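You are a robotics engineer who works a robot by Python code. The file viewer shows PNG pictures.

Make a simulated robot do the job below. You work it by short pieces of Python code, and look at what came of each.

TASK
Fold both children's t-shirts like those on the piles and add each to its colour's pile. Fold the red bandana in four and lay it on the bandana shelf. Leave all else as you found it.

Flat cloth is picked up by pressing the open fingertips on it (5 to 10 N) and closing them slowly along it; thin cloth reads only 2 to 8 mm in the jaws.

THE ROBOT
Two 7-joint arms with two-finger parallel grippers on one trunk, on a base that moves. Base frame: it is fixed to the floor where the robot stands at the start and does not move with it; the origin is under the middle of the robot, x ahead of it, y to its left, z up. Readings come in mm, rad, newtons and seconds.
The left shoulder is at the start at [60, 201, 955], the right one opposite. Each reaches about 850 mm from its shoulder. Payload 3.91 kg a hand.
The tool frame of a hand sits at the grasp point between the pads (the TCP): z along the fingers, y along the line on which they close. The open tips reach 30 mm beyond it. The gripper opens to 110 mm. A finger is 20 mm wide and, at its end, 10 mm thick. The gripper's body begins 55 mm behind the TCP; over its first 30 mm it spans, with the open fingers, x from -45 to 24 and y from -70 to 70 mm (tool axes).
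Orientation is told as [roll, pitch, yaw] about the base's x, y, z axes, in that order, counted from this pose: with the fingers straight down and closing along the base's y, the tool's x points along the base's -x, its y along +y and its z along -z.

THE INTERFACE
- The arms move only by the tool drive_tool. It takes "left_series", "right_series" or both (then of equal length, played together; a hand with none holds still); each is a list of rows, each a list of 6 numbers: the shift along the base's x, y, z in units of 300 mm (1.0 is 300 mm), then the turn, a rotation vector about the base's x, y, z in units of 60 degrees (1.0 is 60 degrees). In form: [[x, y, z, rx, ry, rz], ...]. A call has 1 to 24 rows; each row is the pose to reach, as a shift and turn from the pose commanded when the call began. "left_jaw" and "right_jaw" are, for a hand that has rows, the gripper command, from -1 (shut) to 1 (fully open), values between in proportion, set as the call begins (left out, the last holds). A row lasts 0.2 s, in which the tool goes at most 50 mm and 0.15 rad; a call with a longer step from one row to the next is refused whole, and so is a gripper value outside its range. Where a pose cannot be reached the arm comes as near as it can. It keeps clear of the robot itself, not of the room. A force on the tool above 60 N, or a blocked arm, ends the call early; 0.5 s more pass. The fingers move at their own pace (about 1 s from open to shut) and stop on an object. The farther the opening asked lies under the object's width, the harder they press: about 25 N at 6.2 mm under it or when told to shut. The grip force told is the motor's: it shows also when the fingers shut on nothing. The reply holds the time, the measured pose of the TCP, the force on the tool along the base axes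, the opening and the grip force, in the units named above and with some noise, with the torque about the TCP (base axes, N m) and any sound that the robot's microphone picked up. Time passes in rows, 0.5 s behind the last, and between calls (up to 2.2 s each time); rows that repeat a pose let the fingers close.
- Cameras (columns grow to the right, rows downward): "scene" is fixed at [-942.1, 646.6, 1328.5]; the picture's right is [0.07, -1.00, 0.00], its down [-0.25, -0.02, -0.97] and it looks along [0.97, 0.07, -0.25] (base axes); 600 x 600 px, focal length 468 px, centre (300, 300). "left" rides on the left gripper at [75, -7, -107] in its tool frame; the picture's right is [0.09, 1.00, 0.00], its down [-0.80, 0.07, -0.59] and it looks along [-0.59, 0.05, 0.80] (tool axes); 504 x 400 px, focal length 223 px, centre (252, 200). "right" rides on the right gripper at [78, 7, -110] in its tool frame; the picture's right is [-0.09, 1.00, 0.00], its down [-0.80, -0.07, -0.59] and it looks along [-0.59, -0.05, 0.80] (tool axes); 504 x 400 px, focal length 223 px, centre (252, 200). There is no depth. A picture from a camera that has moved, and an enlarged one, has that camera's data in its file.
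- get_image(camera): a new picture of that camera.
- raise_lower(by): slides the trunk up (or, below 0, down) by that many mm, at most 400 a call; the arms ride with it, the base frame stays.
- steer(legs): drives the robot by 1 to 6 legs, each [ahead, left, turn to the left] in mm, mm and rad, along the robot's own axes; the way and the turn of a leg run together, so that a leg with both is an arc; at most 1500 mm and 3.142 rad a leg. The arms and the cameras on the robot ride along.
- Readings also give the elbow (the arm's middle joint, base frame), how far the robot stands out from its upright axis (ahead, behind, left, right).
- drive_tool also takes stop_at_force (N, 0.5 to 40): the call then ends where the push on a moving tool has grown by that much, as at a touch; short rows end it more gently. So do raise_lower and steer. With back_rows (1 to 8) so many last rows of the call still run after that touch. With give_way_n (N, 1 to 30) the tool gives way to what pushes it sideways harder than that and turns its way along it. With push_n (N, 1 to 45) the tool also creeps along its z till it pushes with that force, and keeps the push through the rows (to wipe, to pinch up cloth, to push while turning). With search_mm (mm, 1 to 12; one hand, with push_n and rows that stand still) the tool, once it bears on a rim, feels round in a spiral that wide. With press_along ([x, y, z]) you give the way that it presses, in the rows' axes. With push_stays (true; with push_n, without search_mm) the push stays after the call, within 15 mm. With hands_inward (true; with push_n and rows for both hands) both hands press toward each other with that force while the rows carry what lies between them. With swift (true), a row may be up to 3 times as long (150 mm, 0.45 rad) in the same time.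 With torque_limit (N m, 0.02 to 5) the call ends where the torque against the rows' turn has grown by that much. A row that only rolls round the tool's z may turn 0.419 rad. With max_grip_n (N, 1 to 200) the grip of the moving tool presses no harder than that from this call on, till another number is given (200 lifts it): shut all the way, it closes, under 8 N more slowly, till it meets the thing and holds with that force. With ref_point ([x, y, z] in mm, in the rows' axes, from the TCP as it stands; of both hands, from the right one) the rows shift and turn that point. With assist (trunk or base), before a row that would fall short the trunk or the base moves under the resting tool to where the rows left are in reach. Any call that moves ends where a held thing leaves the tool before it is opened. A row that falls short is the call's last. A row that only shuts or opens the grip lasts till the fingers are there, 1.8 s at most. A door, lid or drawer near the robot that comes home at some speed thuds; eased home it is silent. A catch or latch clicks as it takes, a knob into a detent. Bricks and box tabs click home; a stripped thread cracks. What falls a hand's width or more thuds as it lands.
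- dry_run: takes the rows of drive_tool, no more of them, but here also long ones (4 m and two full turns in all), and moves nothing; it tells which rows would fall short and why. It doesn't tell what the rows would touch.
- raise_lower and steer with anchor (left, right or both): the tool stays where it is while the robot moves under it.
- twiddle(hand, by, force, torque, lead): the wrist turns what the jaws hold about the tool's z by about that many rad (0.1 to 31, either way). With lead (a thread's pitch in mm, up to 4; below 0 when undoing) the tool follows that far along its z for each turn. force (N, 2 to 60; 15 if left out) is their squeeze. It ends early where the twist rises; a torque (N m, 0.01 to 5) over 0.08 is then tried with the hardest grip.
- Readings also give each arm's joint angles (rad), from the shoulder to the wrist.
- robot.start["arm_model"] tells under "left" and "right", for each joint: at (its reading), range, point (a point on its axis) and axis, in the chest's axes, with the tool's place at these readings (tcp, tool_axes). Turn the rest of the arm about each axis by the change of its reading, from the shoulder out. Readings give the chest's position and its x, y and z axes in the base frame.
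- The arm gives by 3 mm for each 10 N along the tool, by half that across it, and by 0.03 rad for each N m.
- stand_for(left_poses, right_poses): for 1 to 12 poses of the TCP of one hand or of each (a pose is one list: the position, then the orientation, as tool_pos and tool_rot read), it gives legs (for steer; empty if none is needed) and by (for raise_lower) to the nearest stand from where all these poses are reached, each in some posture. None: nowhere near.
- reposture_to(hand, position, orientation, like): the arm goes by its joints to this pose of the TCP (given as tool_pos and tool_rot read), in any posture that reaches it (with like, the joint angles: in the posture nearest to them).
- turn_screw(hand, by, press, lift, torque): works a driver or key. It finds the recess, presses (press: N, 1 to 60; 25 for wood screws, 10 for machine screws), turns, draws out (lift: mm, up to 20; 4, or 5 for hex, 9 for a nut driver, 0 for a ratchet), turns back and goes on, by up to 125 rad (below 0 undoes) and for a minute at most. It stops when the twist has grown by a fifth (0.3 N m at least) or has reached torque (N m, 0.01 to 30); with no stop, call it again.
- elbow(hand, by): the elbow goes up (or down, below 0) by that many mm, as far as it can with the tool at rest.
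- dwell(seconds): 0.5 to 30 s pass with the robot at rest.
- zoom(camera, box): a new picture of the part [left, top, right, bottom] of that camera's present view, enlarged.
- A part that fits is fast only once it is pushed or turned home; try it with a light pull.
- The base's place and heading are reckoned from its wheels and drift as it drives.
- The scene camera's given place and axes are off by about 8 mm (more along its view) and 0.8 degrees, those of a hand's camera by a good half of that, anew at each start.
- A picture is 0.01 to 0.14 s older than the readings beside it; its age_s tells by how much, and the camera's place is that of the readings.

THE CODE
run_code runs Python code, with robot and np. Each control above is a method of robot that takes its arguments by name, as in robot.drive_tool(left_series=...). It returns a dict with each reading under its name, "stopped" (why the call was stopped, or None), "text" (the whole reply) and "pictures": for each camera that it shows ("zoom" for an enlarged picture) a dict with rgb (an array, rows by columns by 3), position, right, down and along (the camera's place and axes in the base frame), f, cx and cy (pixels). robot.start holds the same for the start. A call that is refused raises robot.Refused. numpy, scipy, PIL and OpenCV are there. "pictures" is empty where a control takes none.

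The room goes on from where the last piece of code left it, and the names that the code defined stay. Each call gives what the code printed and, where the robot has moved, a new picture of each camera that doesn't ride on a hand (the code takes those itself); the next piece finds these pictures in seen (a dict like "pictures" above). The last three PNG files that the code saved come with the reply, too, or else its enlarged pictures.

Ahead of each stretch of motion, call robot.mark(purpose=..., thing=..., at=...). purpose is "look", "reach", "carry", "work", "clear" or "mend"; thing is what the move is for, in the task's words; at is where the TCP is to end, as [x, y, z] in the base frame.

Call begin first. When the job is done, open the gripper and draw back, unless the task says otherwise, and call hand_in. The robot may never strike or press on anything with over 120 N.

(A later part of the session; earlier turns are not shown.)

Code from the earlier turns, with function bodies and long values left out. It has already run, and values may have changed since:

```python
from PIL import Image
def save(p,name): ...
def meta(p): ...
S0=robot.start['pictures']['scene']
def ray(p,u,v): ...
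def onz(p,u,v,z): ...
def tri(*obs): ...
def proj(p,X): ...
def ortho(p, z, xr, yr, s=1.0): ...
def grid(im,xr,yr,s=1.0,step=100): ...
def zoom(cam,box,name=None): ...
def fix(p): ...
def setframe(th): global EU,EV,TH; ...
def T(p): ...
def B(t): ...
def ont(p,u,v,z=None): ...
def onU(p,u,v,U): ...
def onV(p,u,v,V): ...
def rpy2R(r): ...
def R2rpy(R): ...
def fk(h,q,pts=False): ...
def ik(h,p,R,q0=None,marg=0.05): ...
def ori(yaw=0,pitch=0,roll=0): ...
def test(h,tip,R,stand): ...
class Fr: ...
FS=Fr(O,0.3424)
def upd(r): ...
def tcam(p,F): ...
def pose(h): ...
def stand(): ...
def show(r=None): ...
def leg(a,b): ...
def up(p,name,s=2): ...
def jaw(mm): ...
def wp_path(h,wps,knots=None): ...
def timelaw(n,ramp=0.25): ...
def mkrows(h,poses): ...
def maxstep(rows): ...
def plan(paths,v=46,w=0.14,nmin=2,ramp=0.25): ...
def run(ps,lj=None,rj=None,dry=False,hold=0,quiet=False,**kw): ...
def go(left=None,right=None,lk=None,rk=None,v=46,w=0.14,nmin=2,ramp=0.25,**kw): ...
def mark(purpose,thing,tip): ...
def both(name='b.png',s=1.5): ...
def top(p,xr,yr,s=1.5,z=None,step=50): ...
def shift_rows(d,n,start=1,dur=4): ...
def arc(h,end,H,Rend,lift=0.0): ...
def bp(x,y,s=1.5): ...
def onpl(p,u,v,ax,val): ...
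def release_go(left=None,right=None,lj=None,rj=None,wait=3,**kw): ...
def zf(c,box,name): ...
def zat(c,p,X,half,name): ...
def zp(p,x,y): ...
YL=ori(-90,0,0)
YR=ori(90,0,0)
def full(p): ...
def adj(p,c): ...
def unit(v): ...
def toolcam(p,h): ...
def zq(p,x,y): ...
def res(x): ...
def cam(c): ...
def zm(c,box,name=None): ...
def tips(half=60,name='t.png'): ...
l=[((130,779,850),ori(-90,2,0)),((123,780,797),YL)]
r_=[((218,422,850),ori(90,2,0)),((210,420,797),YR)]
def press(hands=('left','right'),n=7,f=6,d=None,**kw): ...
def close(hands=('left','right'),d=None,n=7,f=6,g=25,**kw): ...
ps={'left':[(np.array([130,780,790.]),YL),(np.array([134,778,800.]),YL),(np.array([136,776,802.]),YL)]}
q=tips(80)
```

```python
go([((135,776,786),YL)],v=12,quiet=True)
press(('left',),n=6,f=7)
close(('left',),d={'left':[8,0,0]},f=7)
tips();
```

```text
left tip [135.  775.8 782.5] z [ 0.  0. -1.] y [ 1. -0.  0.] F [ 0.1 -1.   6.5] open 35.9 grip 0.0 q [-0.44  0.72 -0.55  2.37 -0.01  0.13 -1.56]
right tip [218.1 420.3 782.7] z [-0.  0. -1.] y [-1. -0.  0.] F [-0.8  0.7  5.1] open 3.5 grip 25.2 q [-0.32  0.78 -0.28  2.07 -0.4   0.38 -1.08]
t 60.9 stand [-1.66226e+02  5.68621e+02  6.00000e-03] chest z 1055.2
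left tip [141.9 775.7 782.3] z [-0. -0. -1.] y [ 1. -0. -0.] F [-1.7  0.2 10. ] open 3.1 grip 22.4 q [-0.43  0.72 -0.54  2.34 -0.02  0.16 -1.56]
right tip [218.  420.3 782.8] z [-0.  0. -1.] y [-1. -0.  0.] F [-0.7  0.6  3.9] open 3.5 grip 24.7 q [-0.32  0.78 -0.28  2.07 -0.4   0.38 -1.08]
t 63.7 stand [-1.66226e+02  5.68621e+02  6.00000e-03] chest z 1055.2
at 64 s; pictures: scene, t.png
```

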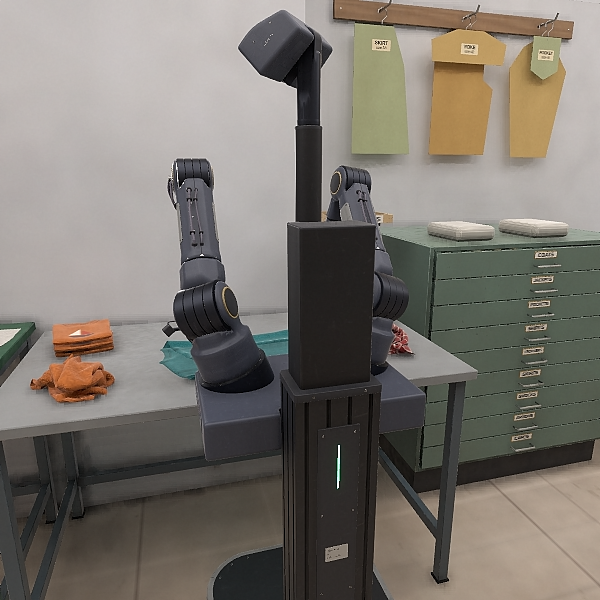

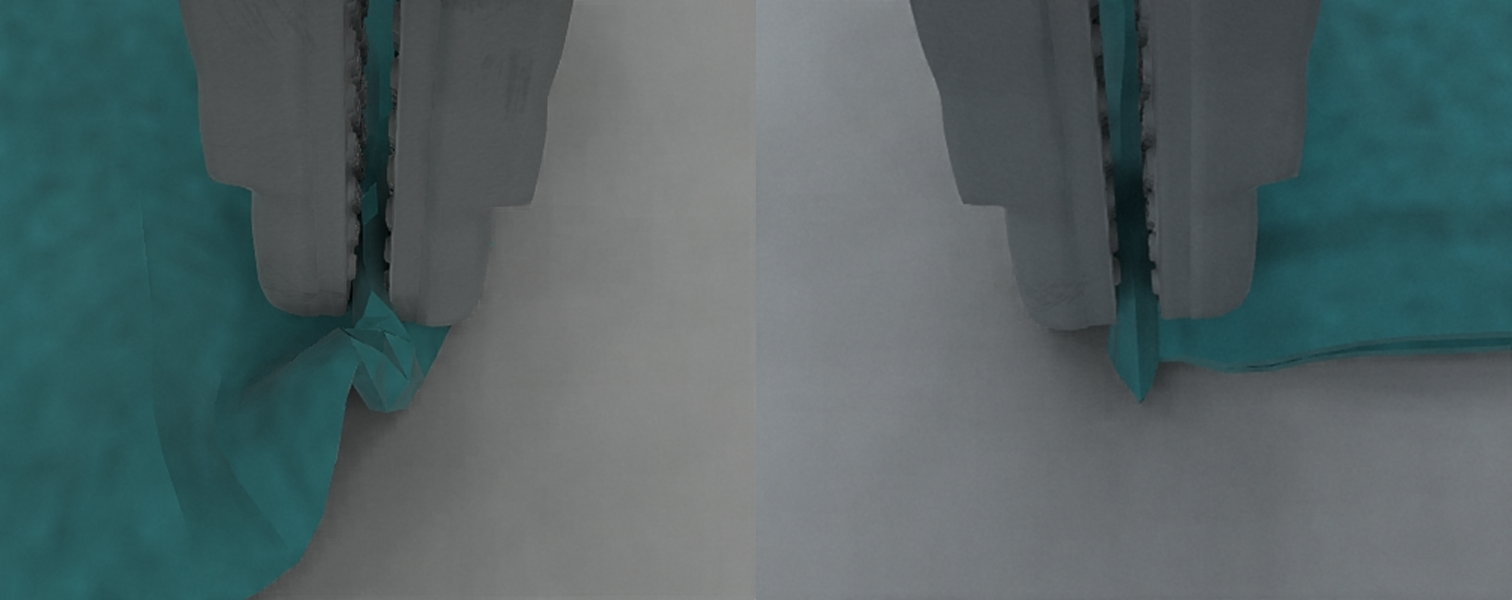

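```python
fl=arc('left',(408,777,802),103,ori(-90,-27,0)); fr=arc('right',(335,421,798),44,ori(90,-40,0))
r=go(fl,fr,v=32,dry=True)
if 'every row is in reach' in r['text']:
    mark('work','teal t-shirt',(408,777,802))
    go(fl,fr,v=32)
    L2,R2=both()
    Image.fromarray(np.hstack([top(L2,(200,550),(700,950),2),top(R2,(200,550),(350,600),2)])).save('o.png')
```

```text
16 rows; every row is in reach
left tip [409.2 777.  799.6] z [-0.45  0.01 -0.89] y [ 0.89  0.   -0.45] F [-0.1  0.  -0.1] open 3.1 grip 22.3 q [-0.1   1.39 -0.44  0.57  0.08  1.67 -1.6 ]
right tip [335.8 421.  795.6] z [-0.64 -0.01 -0.77] y [-0.77  0.    0.64] F [ 0.5  0.  -0.2] open 3.1 grip 25.1 q [-0.07  1.34 -0.1   0.8  -0.18  1.72 -1.4 ]
t 67.5 stand [-1.66226e+02  5.68621e+02  6.00000e-03] chest z 1054.7
at 68 s; pictures: scene, b.png, o.png
```

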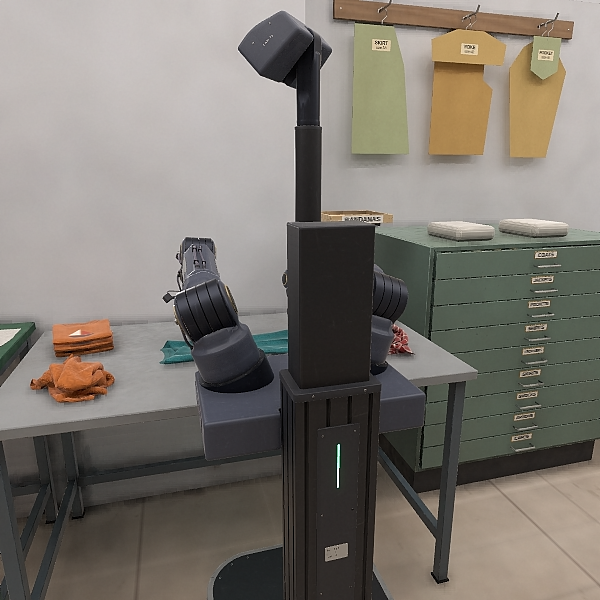

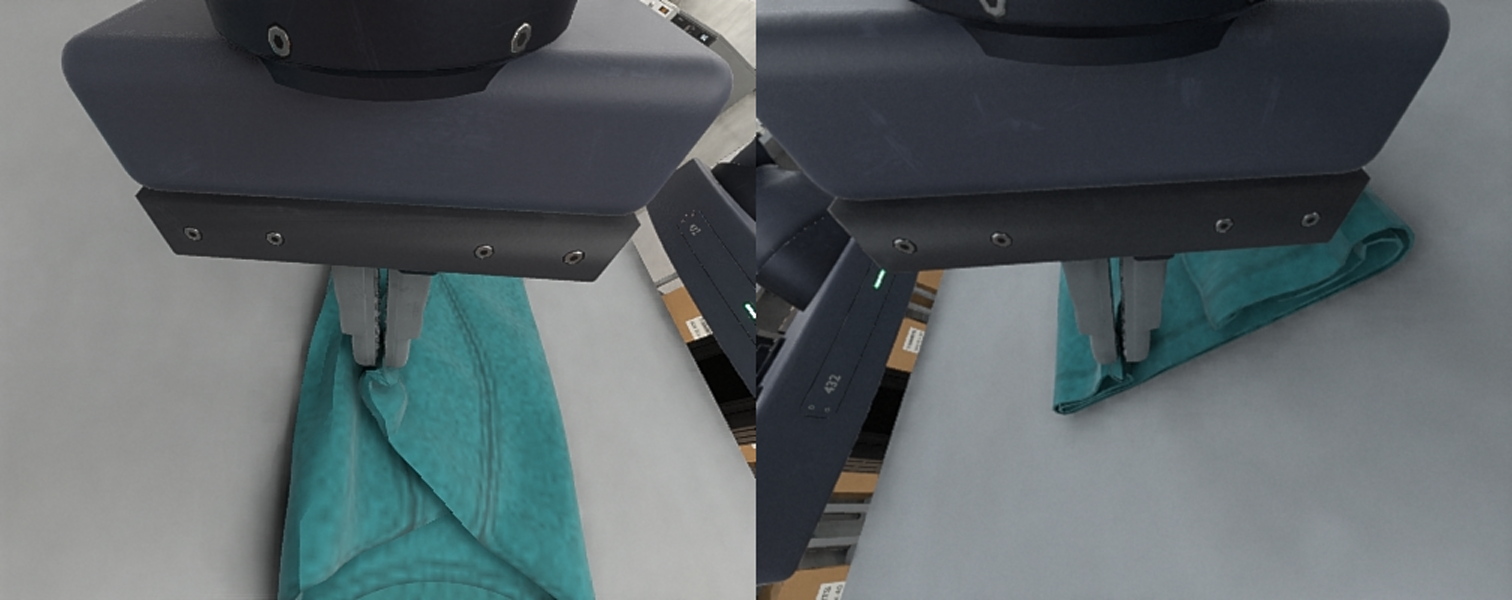

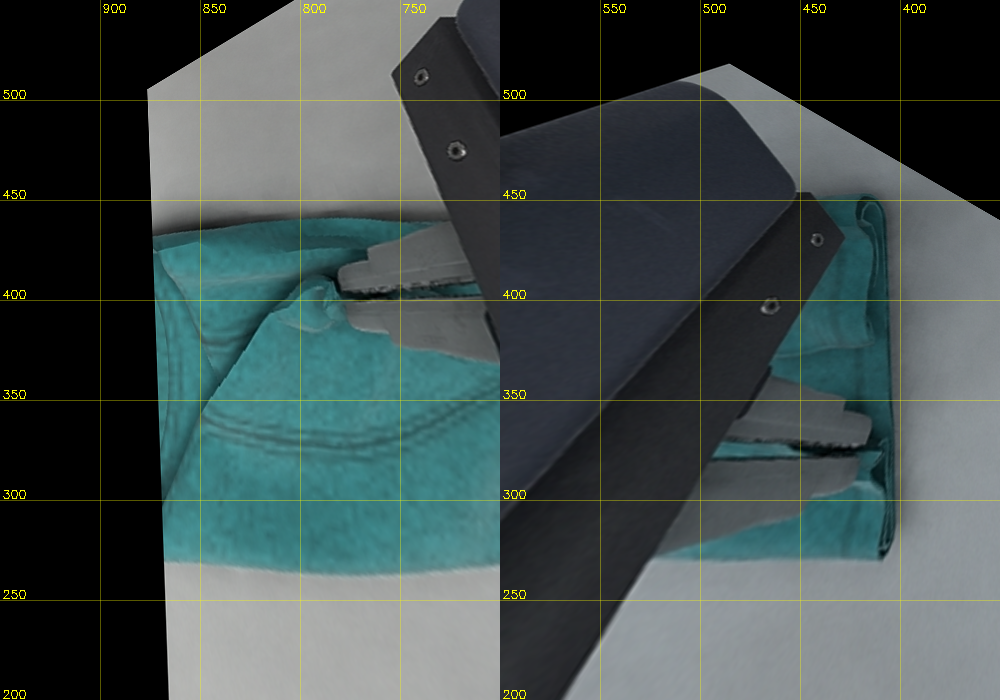

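```python
l=[((440,777,814),ori(-90,-18,0)),((440,800,880),ori(-70,-5,0)),((400,830,960),ori(-35,0,0))]; r_=[((365,421,816),ori(90,-36,0)),((365,450,880),ori(70,-10,0)),((300,520,970),ori(35,10,0))]
r=release_go(l,r_,dry=True)
if 'every row is in reach' in r['text']:
    mark('clear','teal t-shirt',(400,830,960))
    release_go(l,r_,lj=24,rj=22,wait=3)
    L2,R2=both()
    Image.fromarray(np.hstack([top(L2,(200,550),(550,950),1.5,790),top(R2,(200,550),(350,850),1.5,790)])).save('o.png')
```

```text
16 rows; every row is in reach
left tip [399.9 830.6 959.9] z [-0.  0. -1.] y [0.57 0.82 0.  ] F [ 0.2 -0.2 -0.1] open 24.2 grip 0.2 q [-0.4   0.8  -0.74  1.24  0.18  1.2  -0.83]
right tip [299.8 520.2 970.3] z [ 0.18  0.   -0.98] y [-0.57  0.82 -0.1 ] F [ 0.2  0.  -0.1] open 22.2 grip 0.0 q [-0.78  0.57 -0.42  1.74 -0.22  0.86 -0.08]
t 74.8 stand [-1.66226e+02  5.68621e+02  6.00000e-03] chest z 1054.5
at 75 s; pictures: scene, b.png, o.png
```

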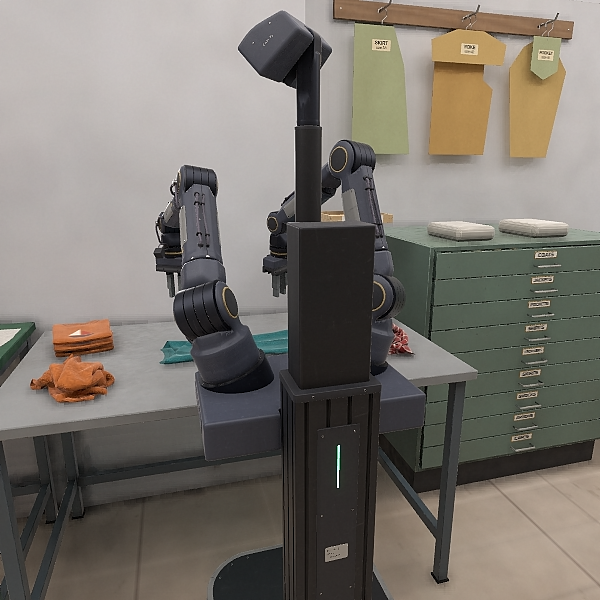

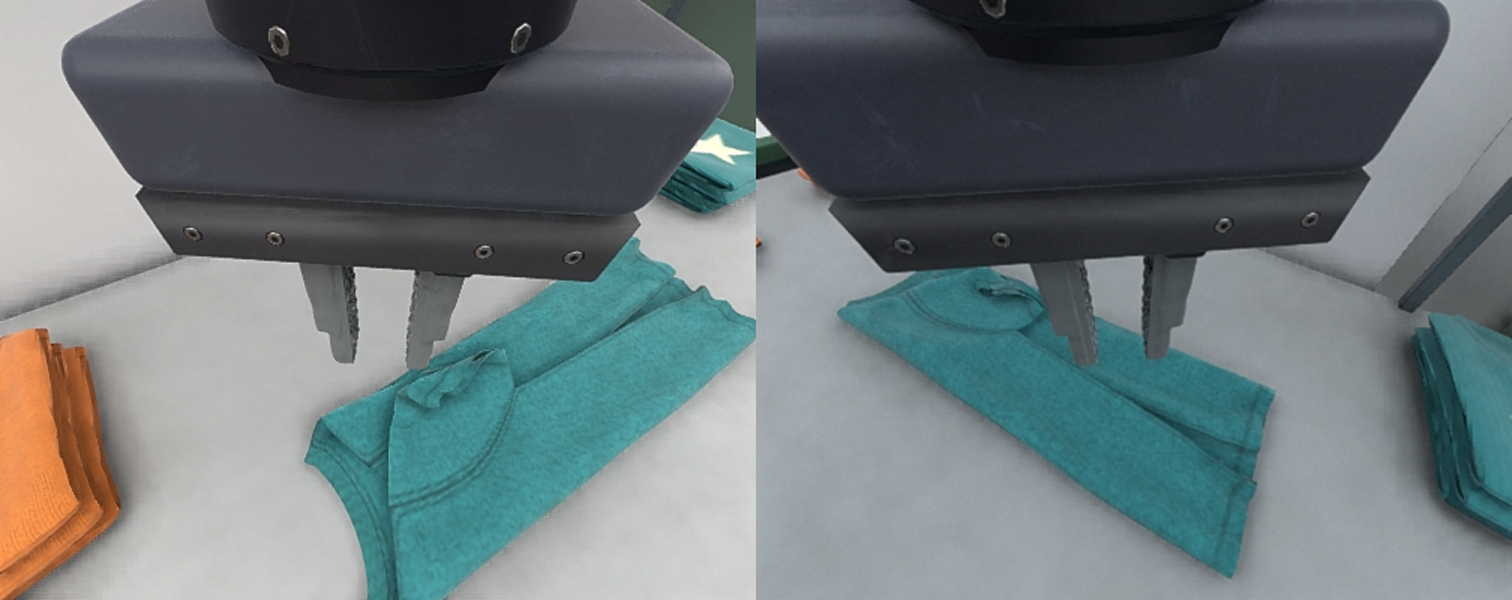

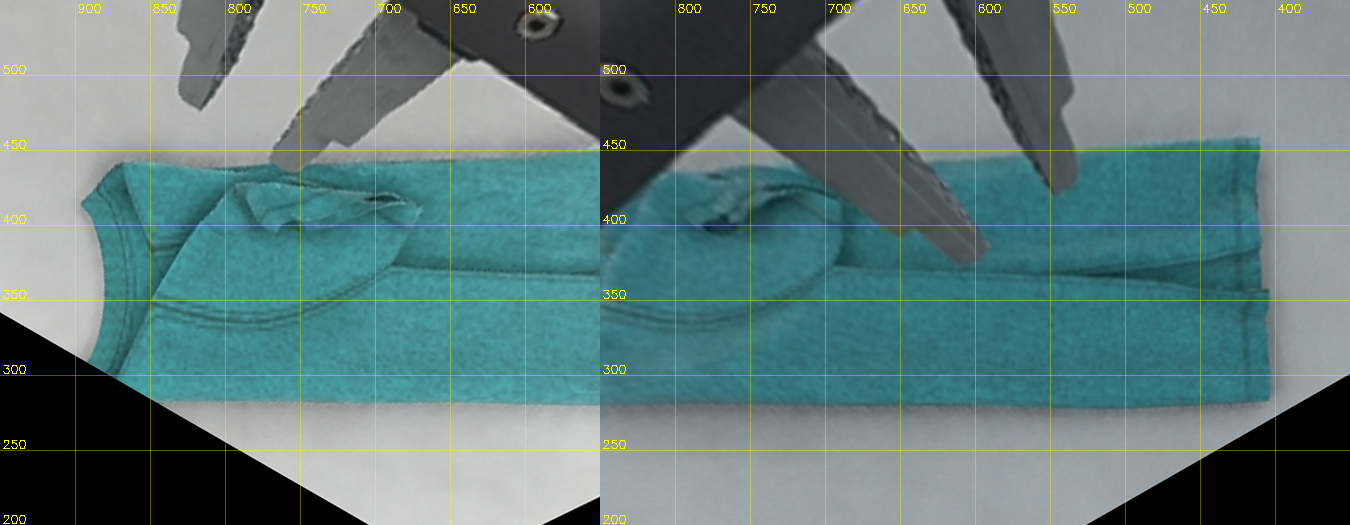

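```python
S=cam('scene')
print('chest bottom',onpl(S,206,460,0,-286),'top',onpl(S,203,427,0,-286))
S00=tcam(fix(S0),FS)
c=onz(S00,418,492,0); print('cabinet foot',c, 'top front',onpl(S00,430,249,1,c[1]),onpl(S00,430,249,0,c[0]-20),'top back',onpl(S00,360,229,1,c[1]))
HL=ori(0,-2,-3);HR=ori(0,25,-3)
l=[((425,855,880),ori(-8,-2,-2)),((428,857,815),HL)]; r_=[((290,790,900),ori(8,22,-2)),((300,857,818),HR)]
r=go(l,r_,dry=True)
```

```text
chest bottom [-286.   803.3  808.8] top [-286.   805.2  878.7]
cabinet foot [ 469.18393638 -120.948174      0.        ] top front [ 508.3 -120.9 1057.8] [ 449.2  -85.4 1067.8] top back [1209.9 -120.9 1061.6]
12 rows; every row is in reach
at 75 s; pictures: scene
```

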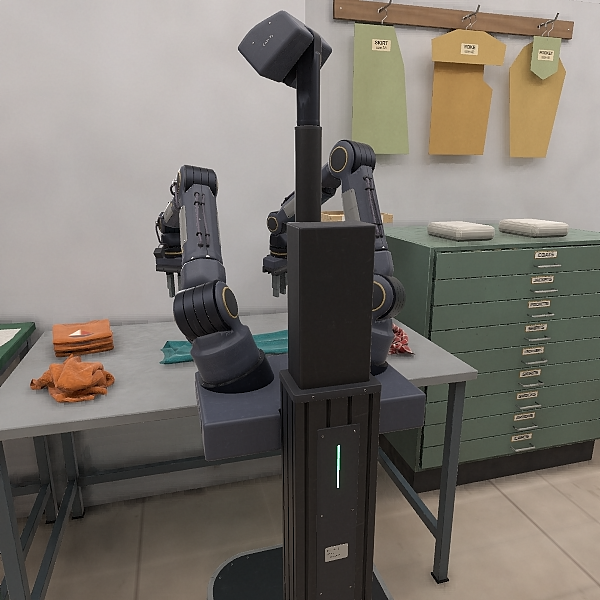

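```python
mark('reach','teal t-shirt',(428,857,783))
go(l,r_,lj=40,rj=40)
L2,R2=both()
Image.fromarray(np.hstack([top(L2,(330,480),(760,940),4,788,20),top(R2,(220,370),(760,940),4,788,20)])).save('o.png')
```

```text
left tip [428.2 856.7 815. ] z [-0.03 -0.05 -1.  ] y [-0.    1.   -0.05] F [ 0.2 -0.2  0. ] open 40.2 grip 0.0 q [ 0.06  0.99 -0.18  1.12 -0.17  1.03 -0.07]
right tip [299.1 856.9 817.8] z [ 0.42 -0.05 -0.91] y [ 0.    1.   -0.05] F [-0.2  0.1 -0.1] open 40.2 grip 0.0 q [-1.2   1.52 -0.52  0.93 -0.05  0.86  1.08]
t 79.2 stand [-1.66226e+02  5.68621e+02  6.00000e-03] chest z 1054.1
at 79 s; pictures: scene, b.png, o.png
```

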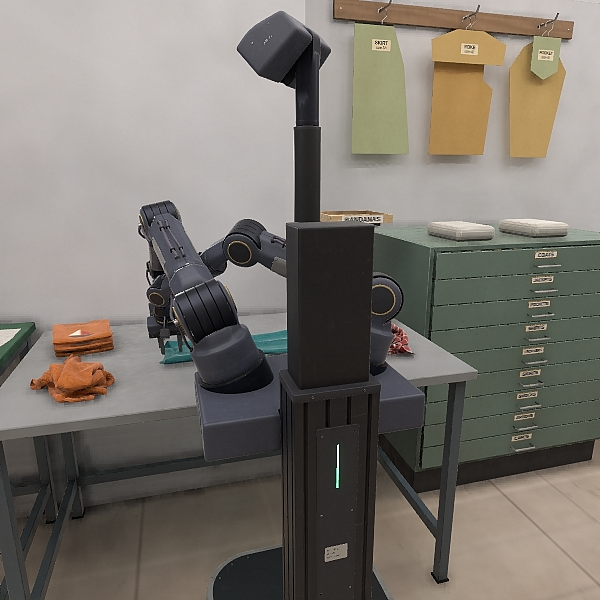

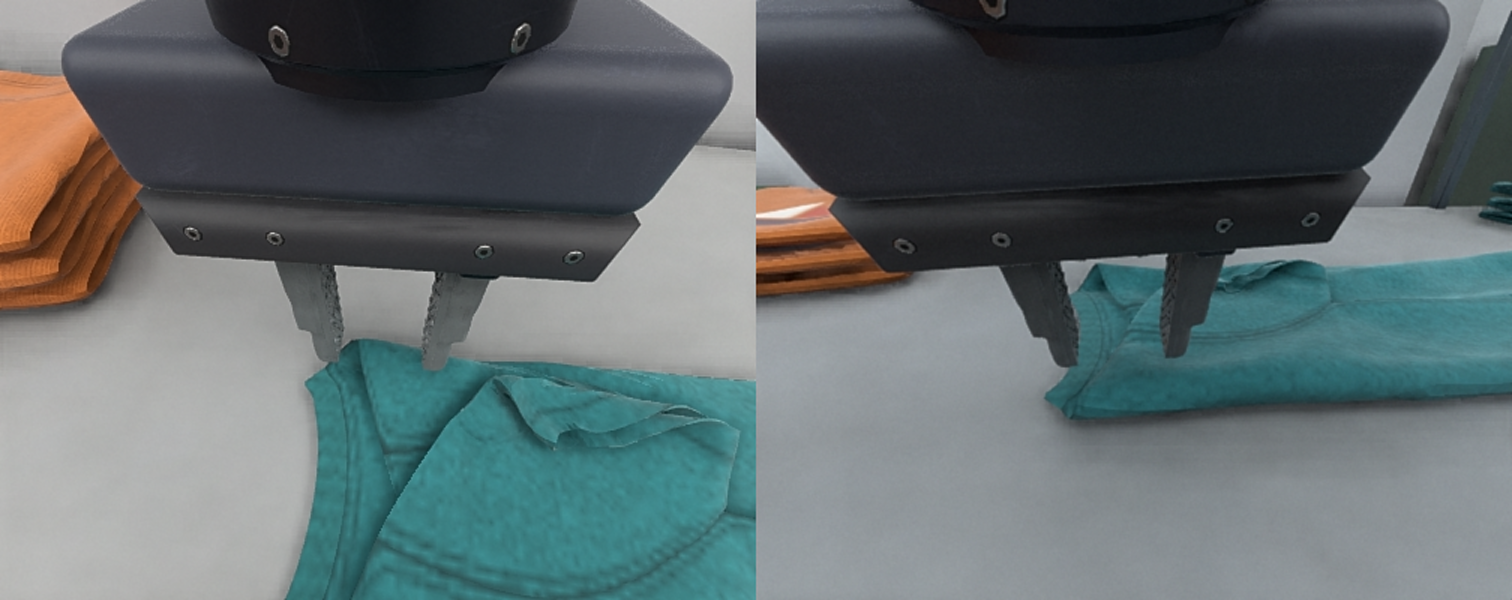

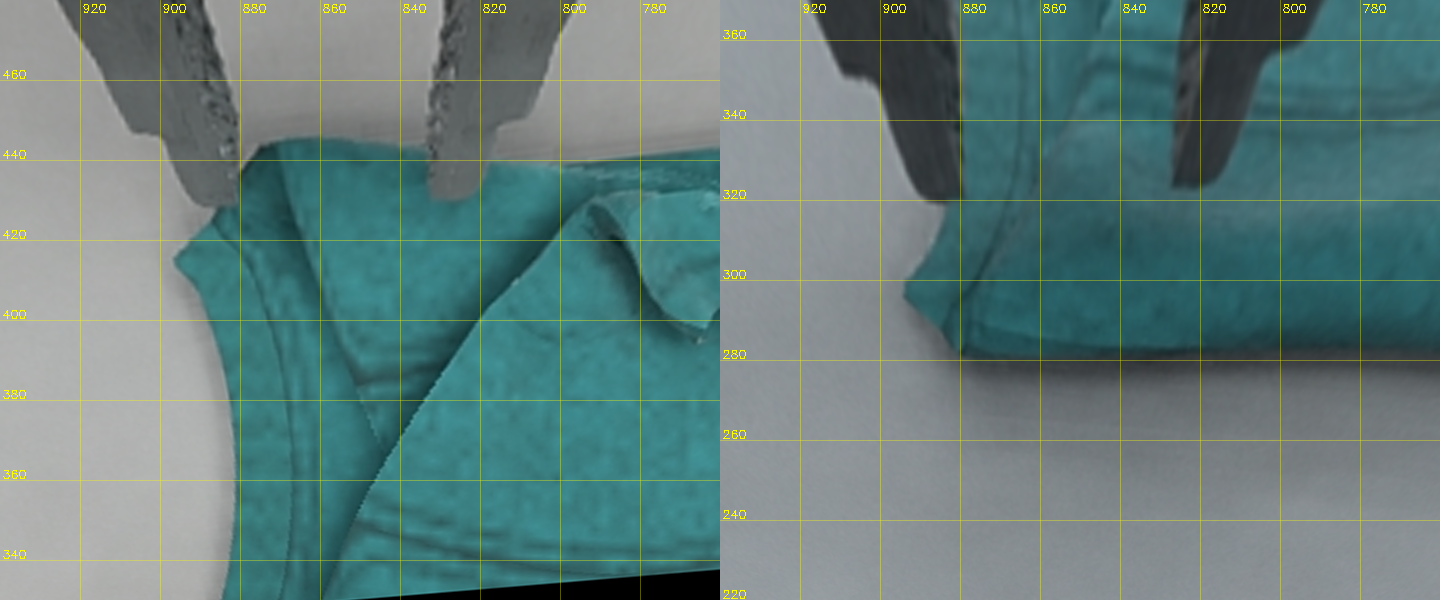

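```python
go([((424,855,790),HL)],[((301,855,794),HR)],v=15,quiet=True)
press(n=7,f=7)
mark('work','teal t-shirt',(424,845,783))
close(d={'left':[0,-10,0],'right':[0,-10,0]},f=7)
tips(80);
```

```text
left tip [423.9 854.5 784.1] z [-0.03 -0.05 -1.  ] y [-0.    1.   -0.05] F [0.1 0.1 7.2] open 40.2 grip 0.2 q [ 0.08  1.04 -0.18  1.13 -0.17  0.96 -0.07]
right tip [301.6 855.6 788.1] z [ 0.42 -0.04 -0.9 ] y [ 0.    1.   -0.05] F [-1.  -1.1  7.9] open 39.8 grip 0.1 q [-1.19  1.58 -0.52  0.92 -0.05  0.82  1.1 ]
t 81.6 stand [-1.66226e+02  5.68621e+02  6.00000e-03] chest z 1054.2
left tip [424.1 845.7 784.8] z [-0.03 -0.05 -1.  ] y [ 0.    1.   -0.05] F [-0.3  1.9  6.8] open 5.1 grip 2.8 q [ 0.06  1.04 -0.18  1.14 -0.18  0.96 -0.05]
right tip [302.1 847.3 788.3] z [ 0.43 -0.04 -0.9 ] y [-0.    1.   -0.04] F [-0.2  2.   6.2] open 7.4 grip 9.6 q [-1.19  1.55 -0.52  0.97 -0.06  0.78  1.09]
t 88.0 stand [-1.66226e+02  5.68621e+02  6.00000e-03] chest z 1054.1
at 88 s; pictures: scene, t.png
```

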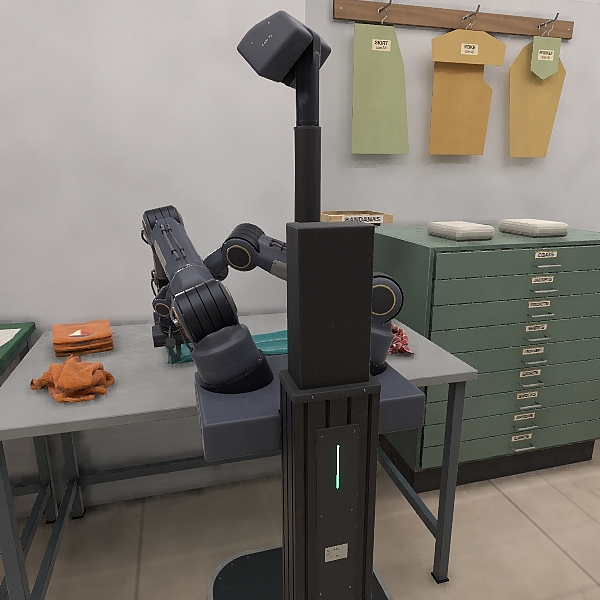

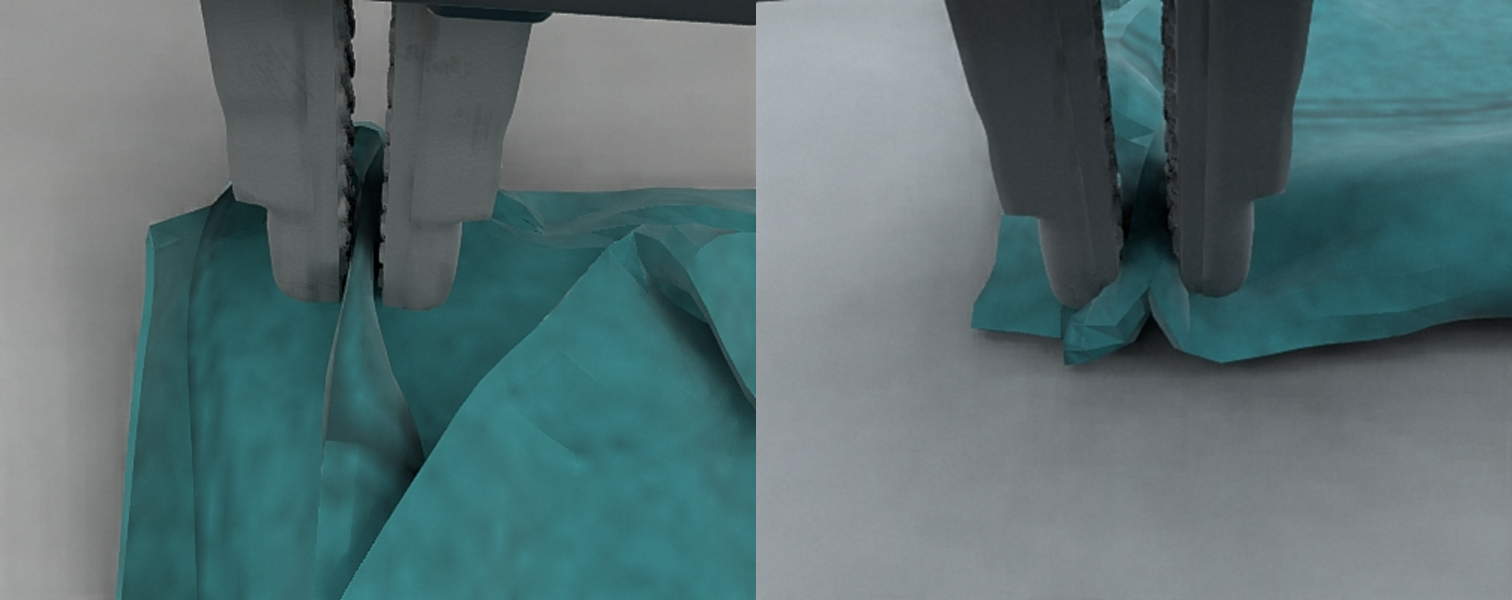

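```python
l=[((425,790,855),ori(0,-2,2)),((428,675,945),ori(0,-2,12))]; r_=[((302,791,858),ori(0,25,2)),((304,676,948),ori(0,25,12))]
r=go(l,r_,dry=True)
if 'every row is in reach' in r['text']:
    mark('work','teal t-shirt',(428,675,945))
    go(l,r_,v=30,max_grip_n=200)
    L2,R2=both()
```

```text
7 rows; every row is in reach
left tip [428.  674.2 941.9] z [-0.04  0.21 -0.98] y [-0.    0.98  0.21] F [ 0.   0.1 -0.3] open 2.3 grip 24.8 q [-0.45  1.03 -0.29  0.95 -0.28  1.39  0.37]
right tip [303.4 673.1 943.7] z [ 0.42  0.18 -0.89] y [0.   0.98 0.2 ] F [ 0.2 -0.1 -0.3] open 6.6 grip 7.5 q [-1.09  0.8  -0.52  1.76 -0.09  0.43  0.81]
t 91.2 stand [-1.66226e+02  5.68621e+02  6.00000e-03] chest z 1054.1
at 92 s; pictures: scene, b.png
```

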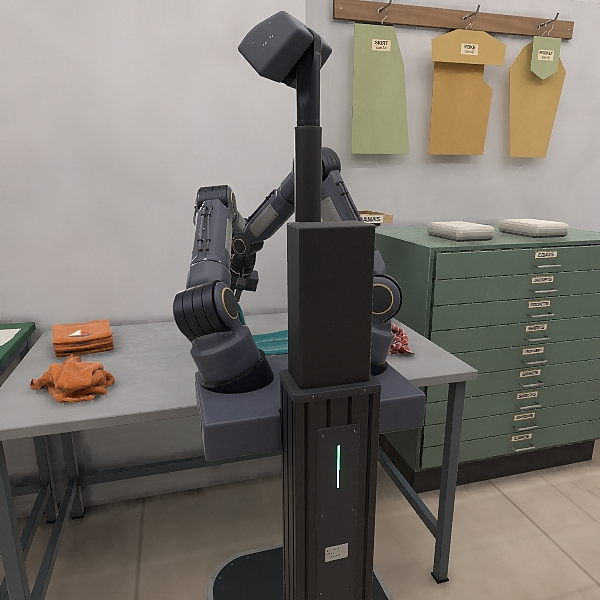

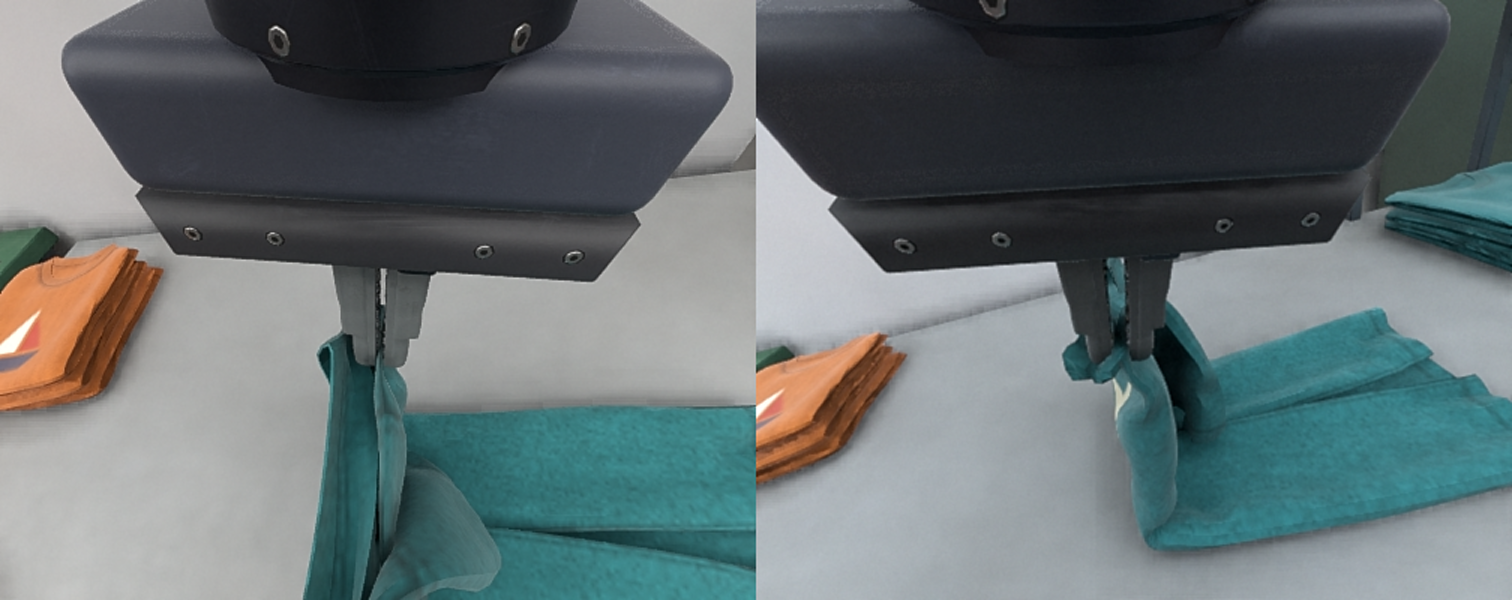

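```python
mark('work','teal t-shirt',(428,675,945))
r=upd(robot.steer(legs=[leg(stand(),(-122,385,0))],anchor='both')); show(r); print(r['text'][:300])
L2,R2=both()
Image.fromarray(top(R2,(200,550),(350,750),2,788)).save('o.png')
```

```text
left tip [429.4 676.6 941.2] z [-0.04  0.21 -0.98] y [0.01 0.98 0.21] F [-0.1  0.1 -0.2] open 2.3 grip 24.9 q [-0.27  0.76 -0.35  1.29 -0.35  1.19  0.16]
right tip [304.3 675.5 943.3] z [ 0.42  0.18 -0.89] y [0.   0.98 0.2 ] F [ 0.3 -0.  -0.2] open 6.6 grip 8.4 q [-1.29  1.09 -0.49  1.35 -0.02  0.66  1.05]
t 95.6 stand [-1.29035e+02  4.18308e+02 -5.00000e-03] chest z 1054.1
time: 95.6
left_tool_pos: [543.2, 997.5, 970.5]
left_tool_rot: [0.209, 0.037, 0.344]
left_force: [-0.1, 0.1, -0.2]
left_ft_torque: [-0.05, 0.01, 0.0]
left_opening: 2.3
left_grip_force: 24.9
left_joint angles: [-0.267, 0.759, -0.347, 1.288, -0.351, 1.189, 0.157]
left_elbow: [291.0, 882.0, 1305.9]
rig
at 96 s; pictures: scene, b.png, o.png
```

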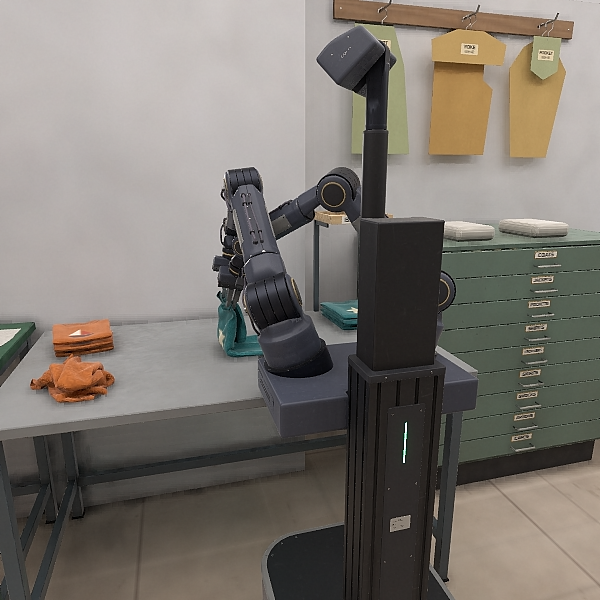

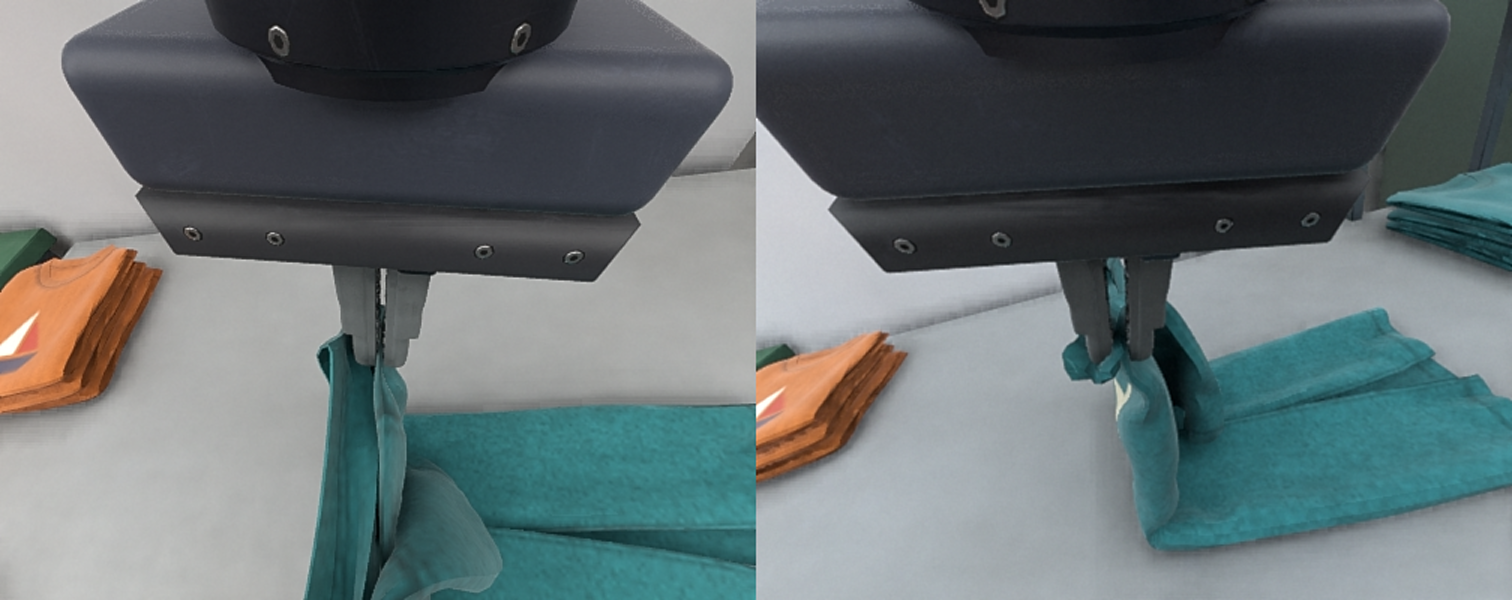

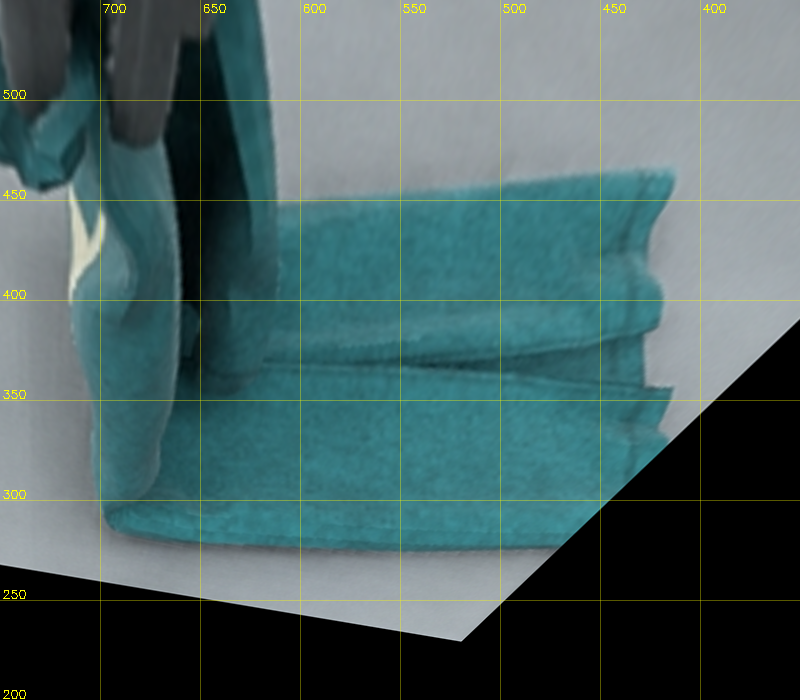

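```python
l=[((430,570,915),ori(0,-2,24)),((432,500,850),ori(0,-2,34)),((433,477,813),ori(0,-2,38))]
r_=[((306,570,918),ori(0,25,24)),((309,500,853),ori(0,25,34)),((310,477,816),ori(0,24,38))]
r=go(l,r_,dry=True)
if 'every row is in reach' in r['text']:
    mark('work','teal t-shirt',(433,477,813))
    go(l,r_,v=30)
    L2,R2=both()
    zm('scene',[200,290,320,410],'z1.png')
```

```text
8 rows; every row is in reach
left tip [432.6 475.8 813.9] z [-0.03  0.61 -0.79] y [-0.    0.79  0.62] F [-0.   0.5  0.1] open 2.3 grip 25.2 q [-0.63  1.44 -0.41  0.89 -0.45  1.41  0.68]
right tip [309.8 476.8 815.7] z [ 0.41  0.56 -0.72] y [0.   0.79 0.62] F [0.2 0.2 0.1] open 6.6 grip 7.0 q [-0.33  0.93  0.    2.12 -0.34 -0.43  0.74]
t 99.1 stand [-1.29095e+02  4.18436e+02 -5.00000e-03] chest z 1054.1
at 99 s; pictures: scene, b.png, z1.png
```

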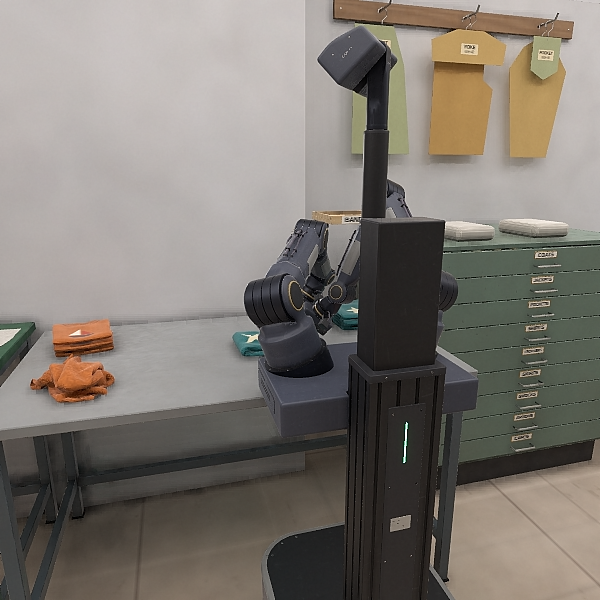

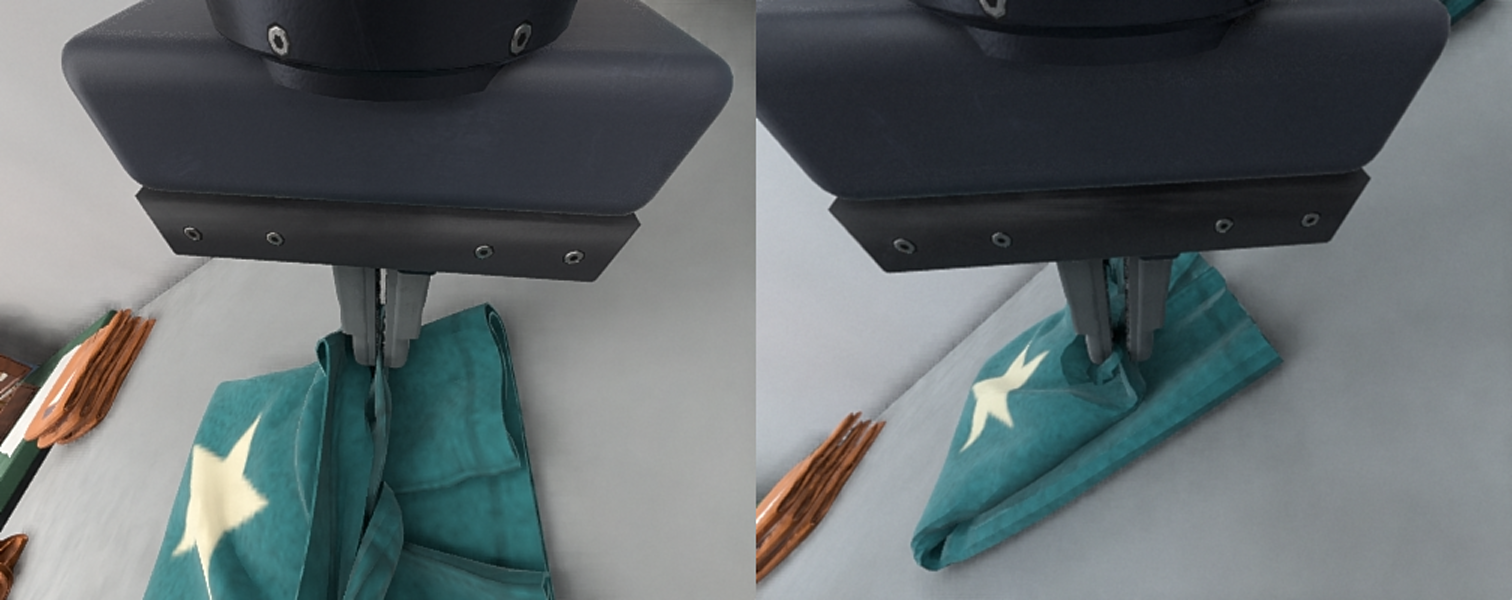

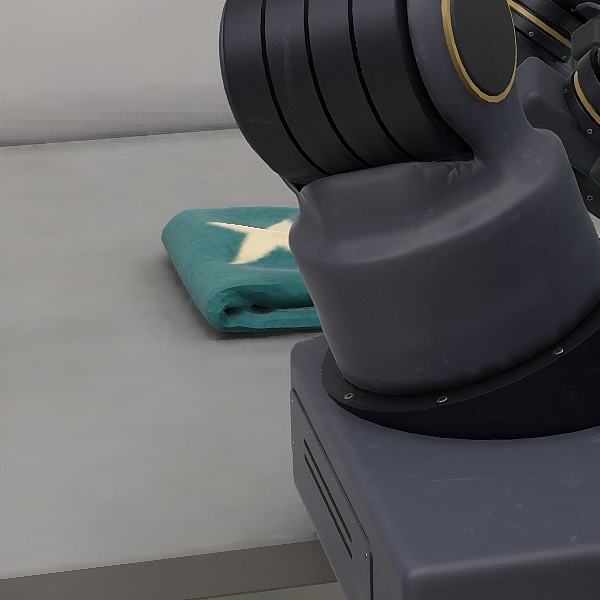

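```python
print('hem far',onz(L2,*bp(487,305),793).round(),'hem mid',onz(L2,*bp(535,480),783).round(),'hem near',onz(R2,*bp(1283,360),785).round())
print('fold near',onz(R2,*bp(915,545),797).round(),onz(R2,*bp(935,571),783).round(),'fold far',onz(L2,*bp(218,383),800).round())
tips(90);
```

```text
hem far [454. 429. 793.] hem mid [378. 422. 783.] hem near [276. 419. 785.]
fold near [296. 664. 797.] [283. 655. 783.] fold far [449. 665. 800.]
at 99 s; pictures: t.png
```

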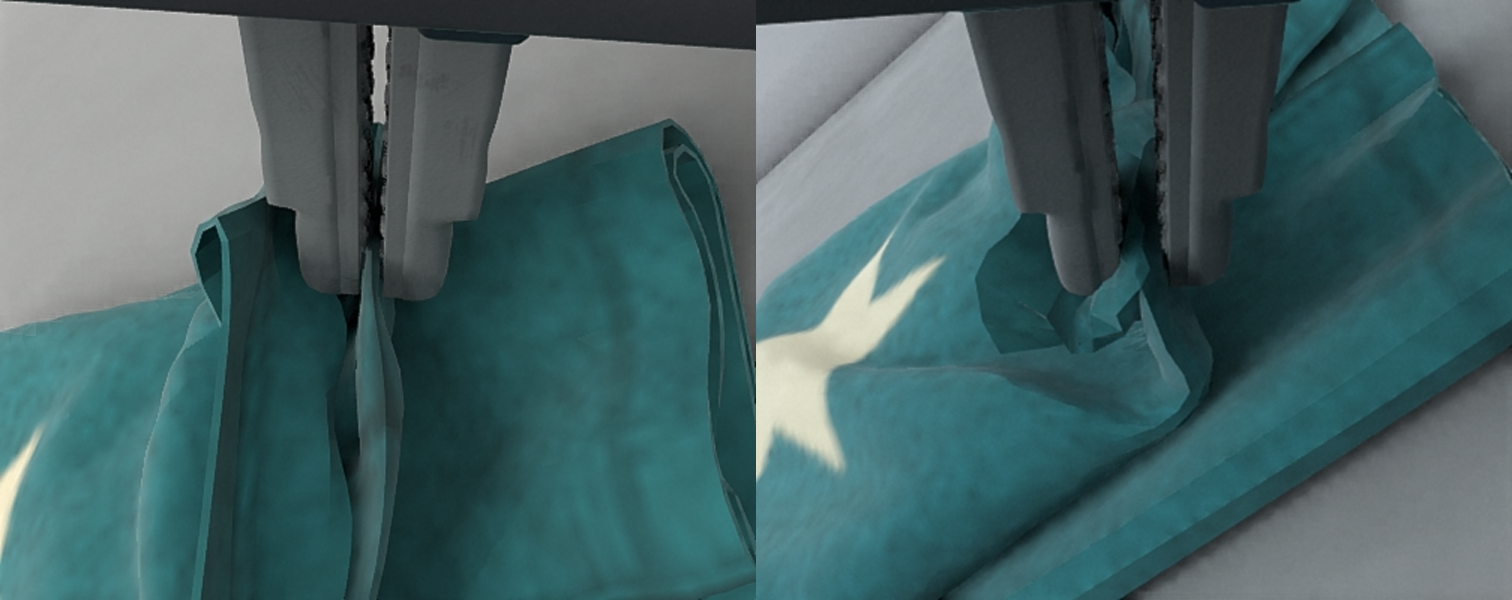

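```python
CL=ori(-90,-6,0);CR=ori(-90,8,0)
l=[((433,445,830),ori(0,-2,36)),((445,445,880),ori(-30,-4,18)),((450,470,905),CL)]
r_=[((308,445,833),ori(0,24,36)),((290,445,880),ori(-30,20,18)),((280,470,905),CR)]
r=release_go(l,r_,dry=True)
if 'every row is in reach' in r['text']:
    mark('clear','teal t-shirt',(450,470,905))
    release_go(l,r_,lj=18,rj=20)
    L2,R2=both()
    Image.fromarray(np.hstack([top(L2,(230,500),(370,640),2.5,800),top(R2,(230,500),(370,640),2.5,800)])).save('o.png')
```

```text
20 rows; every row is in reach
left tip [450.4 471.3 904.5] z [-0.1   0.   -0.99] y [ 0.99 -0.01 -0.1 ] F [ 0.2 -0.2 -0.1] open 18.3 grip 0.0 q [-0.24  1.04  0.13  1.   -0.42  1.34 -1.09]
right tip [280.2 471.2 904.9] z [ 0.14 -0.   -0.99] y [0.99 0.01 0.14] F [-0.  -0.1 -0.1] open 20.7 grip 0.1 q [-1.28  0.96 -0.83  1.76  0.41  0.78  1.9 ]
t 108.6 stand [-1.29095e+02  4.18436e+02 -5.00000e-03] chest z 1054.0
at 109 s; pictures: scene, b.png, o.png
```

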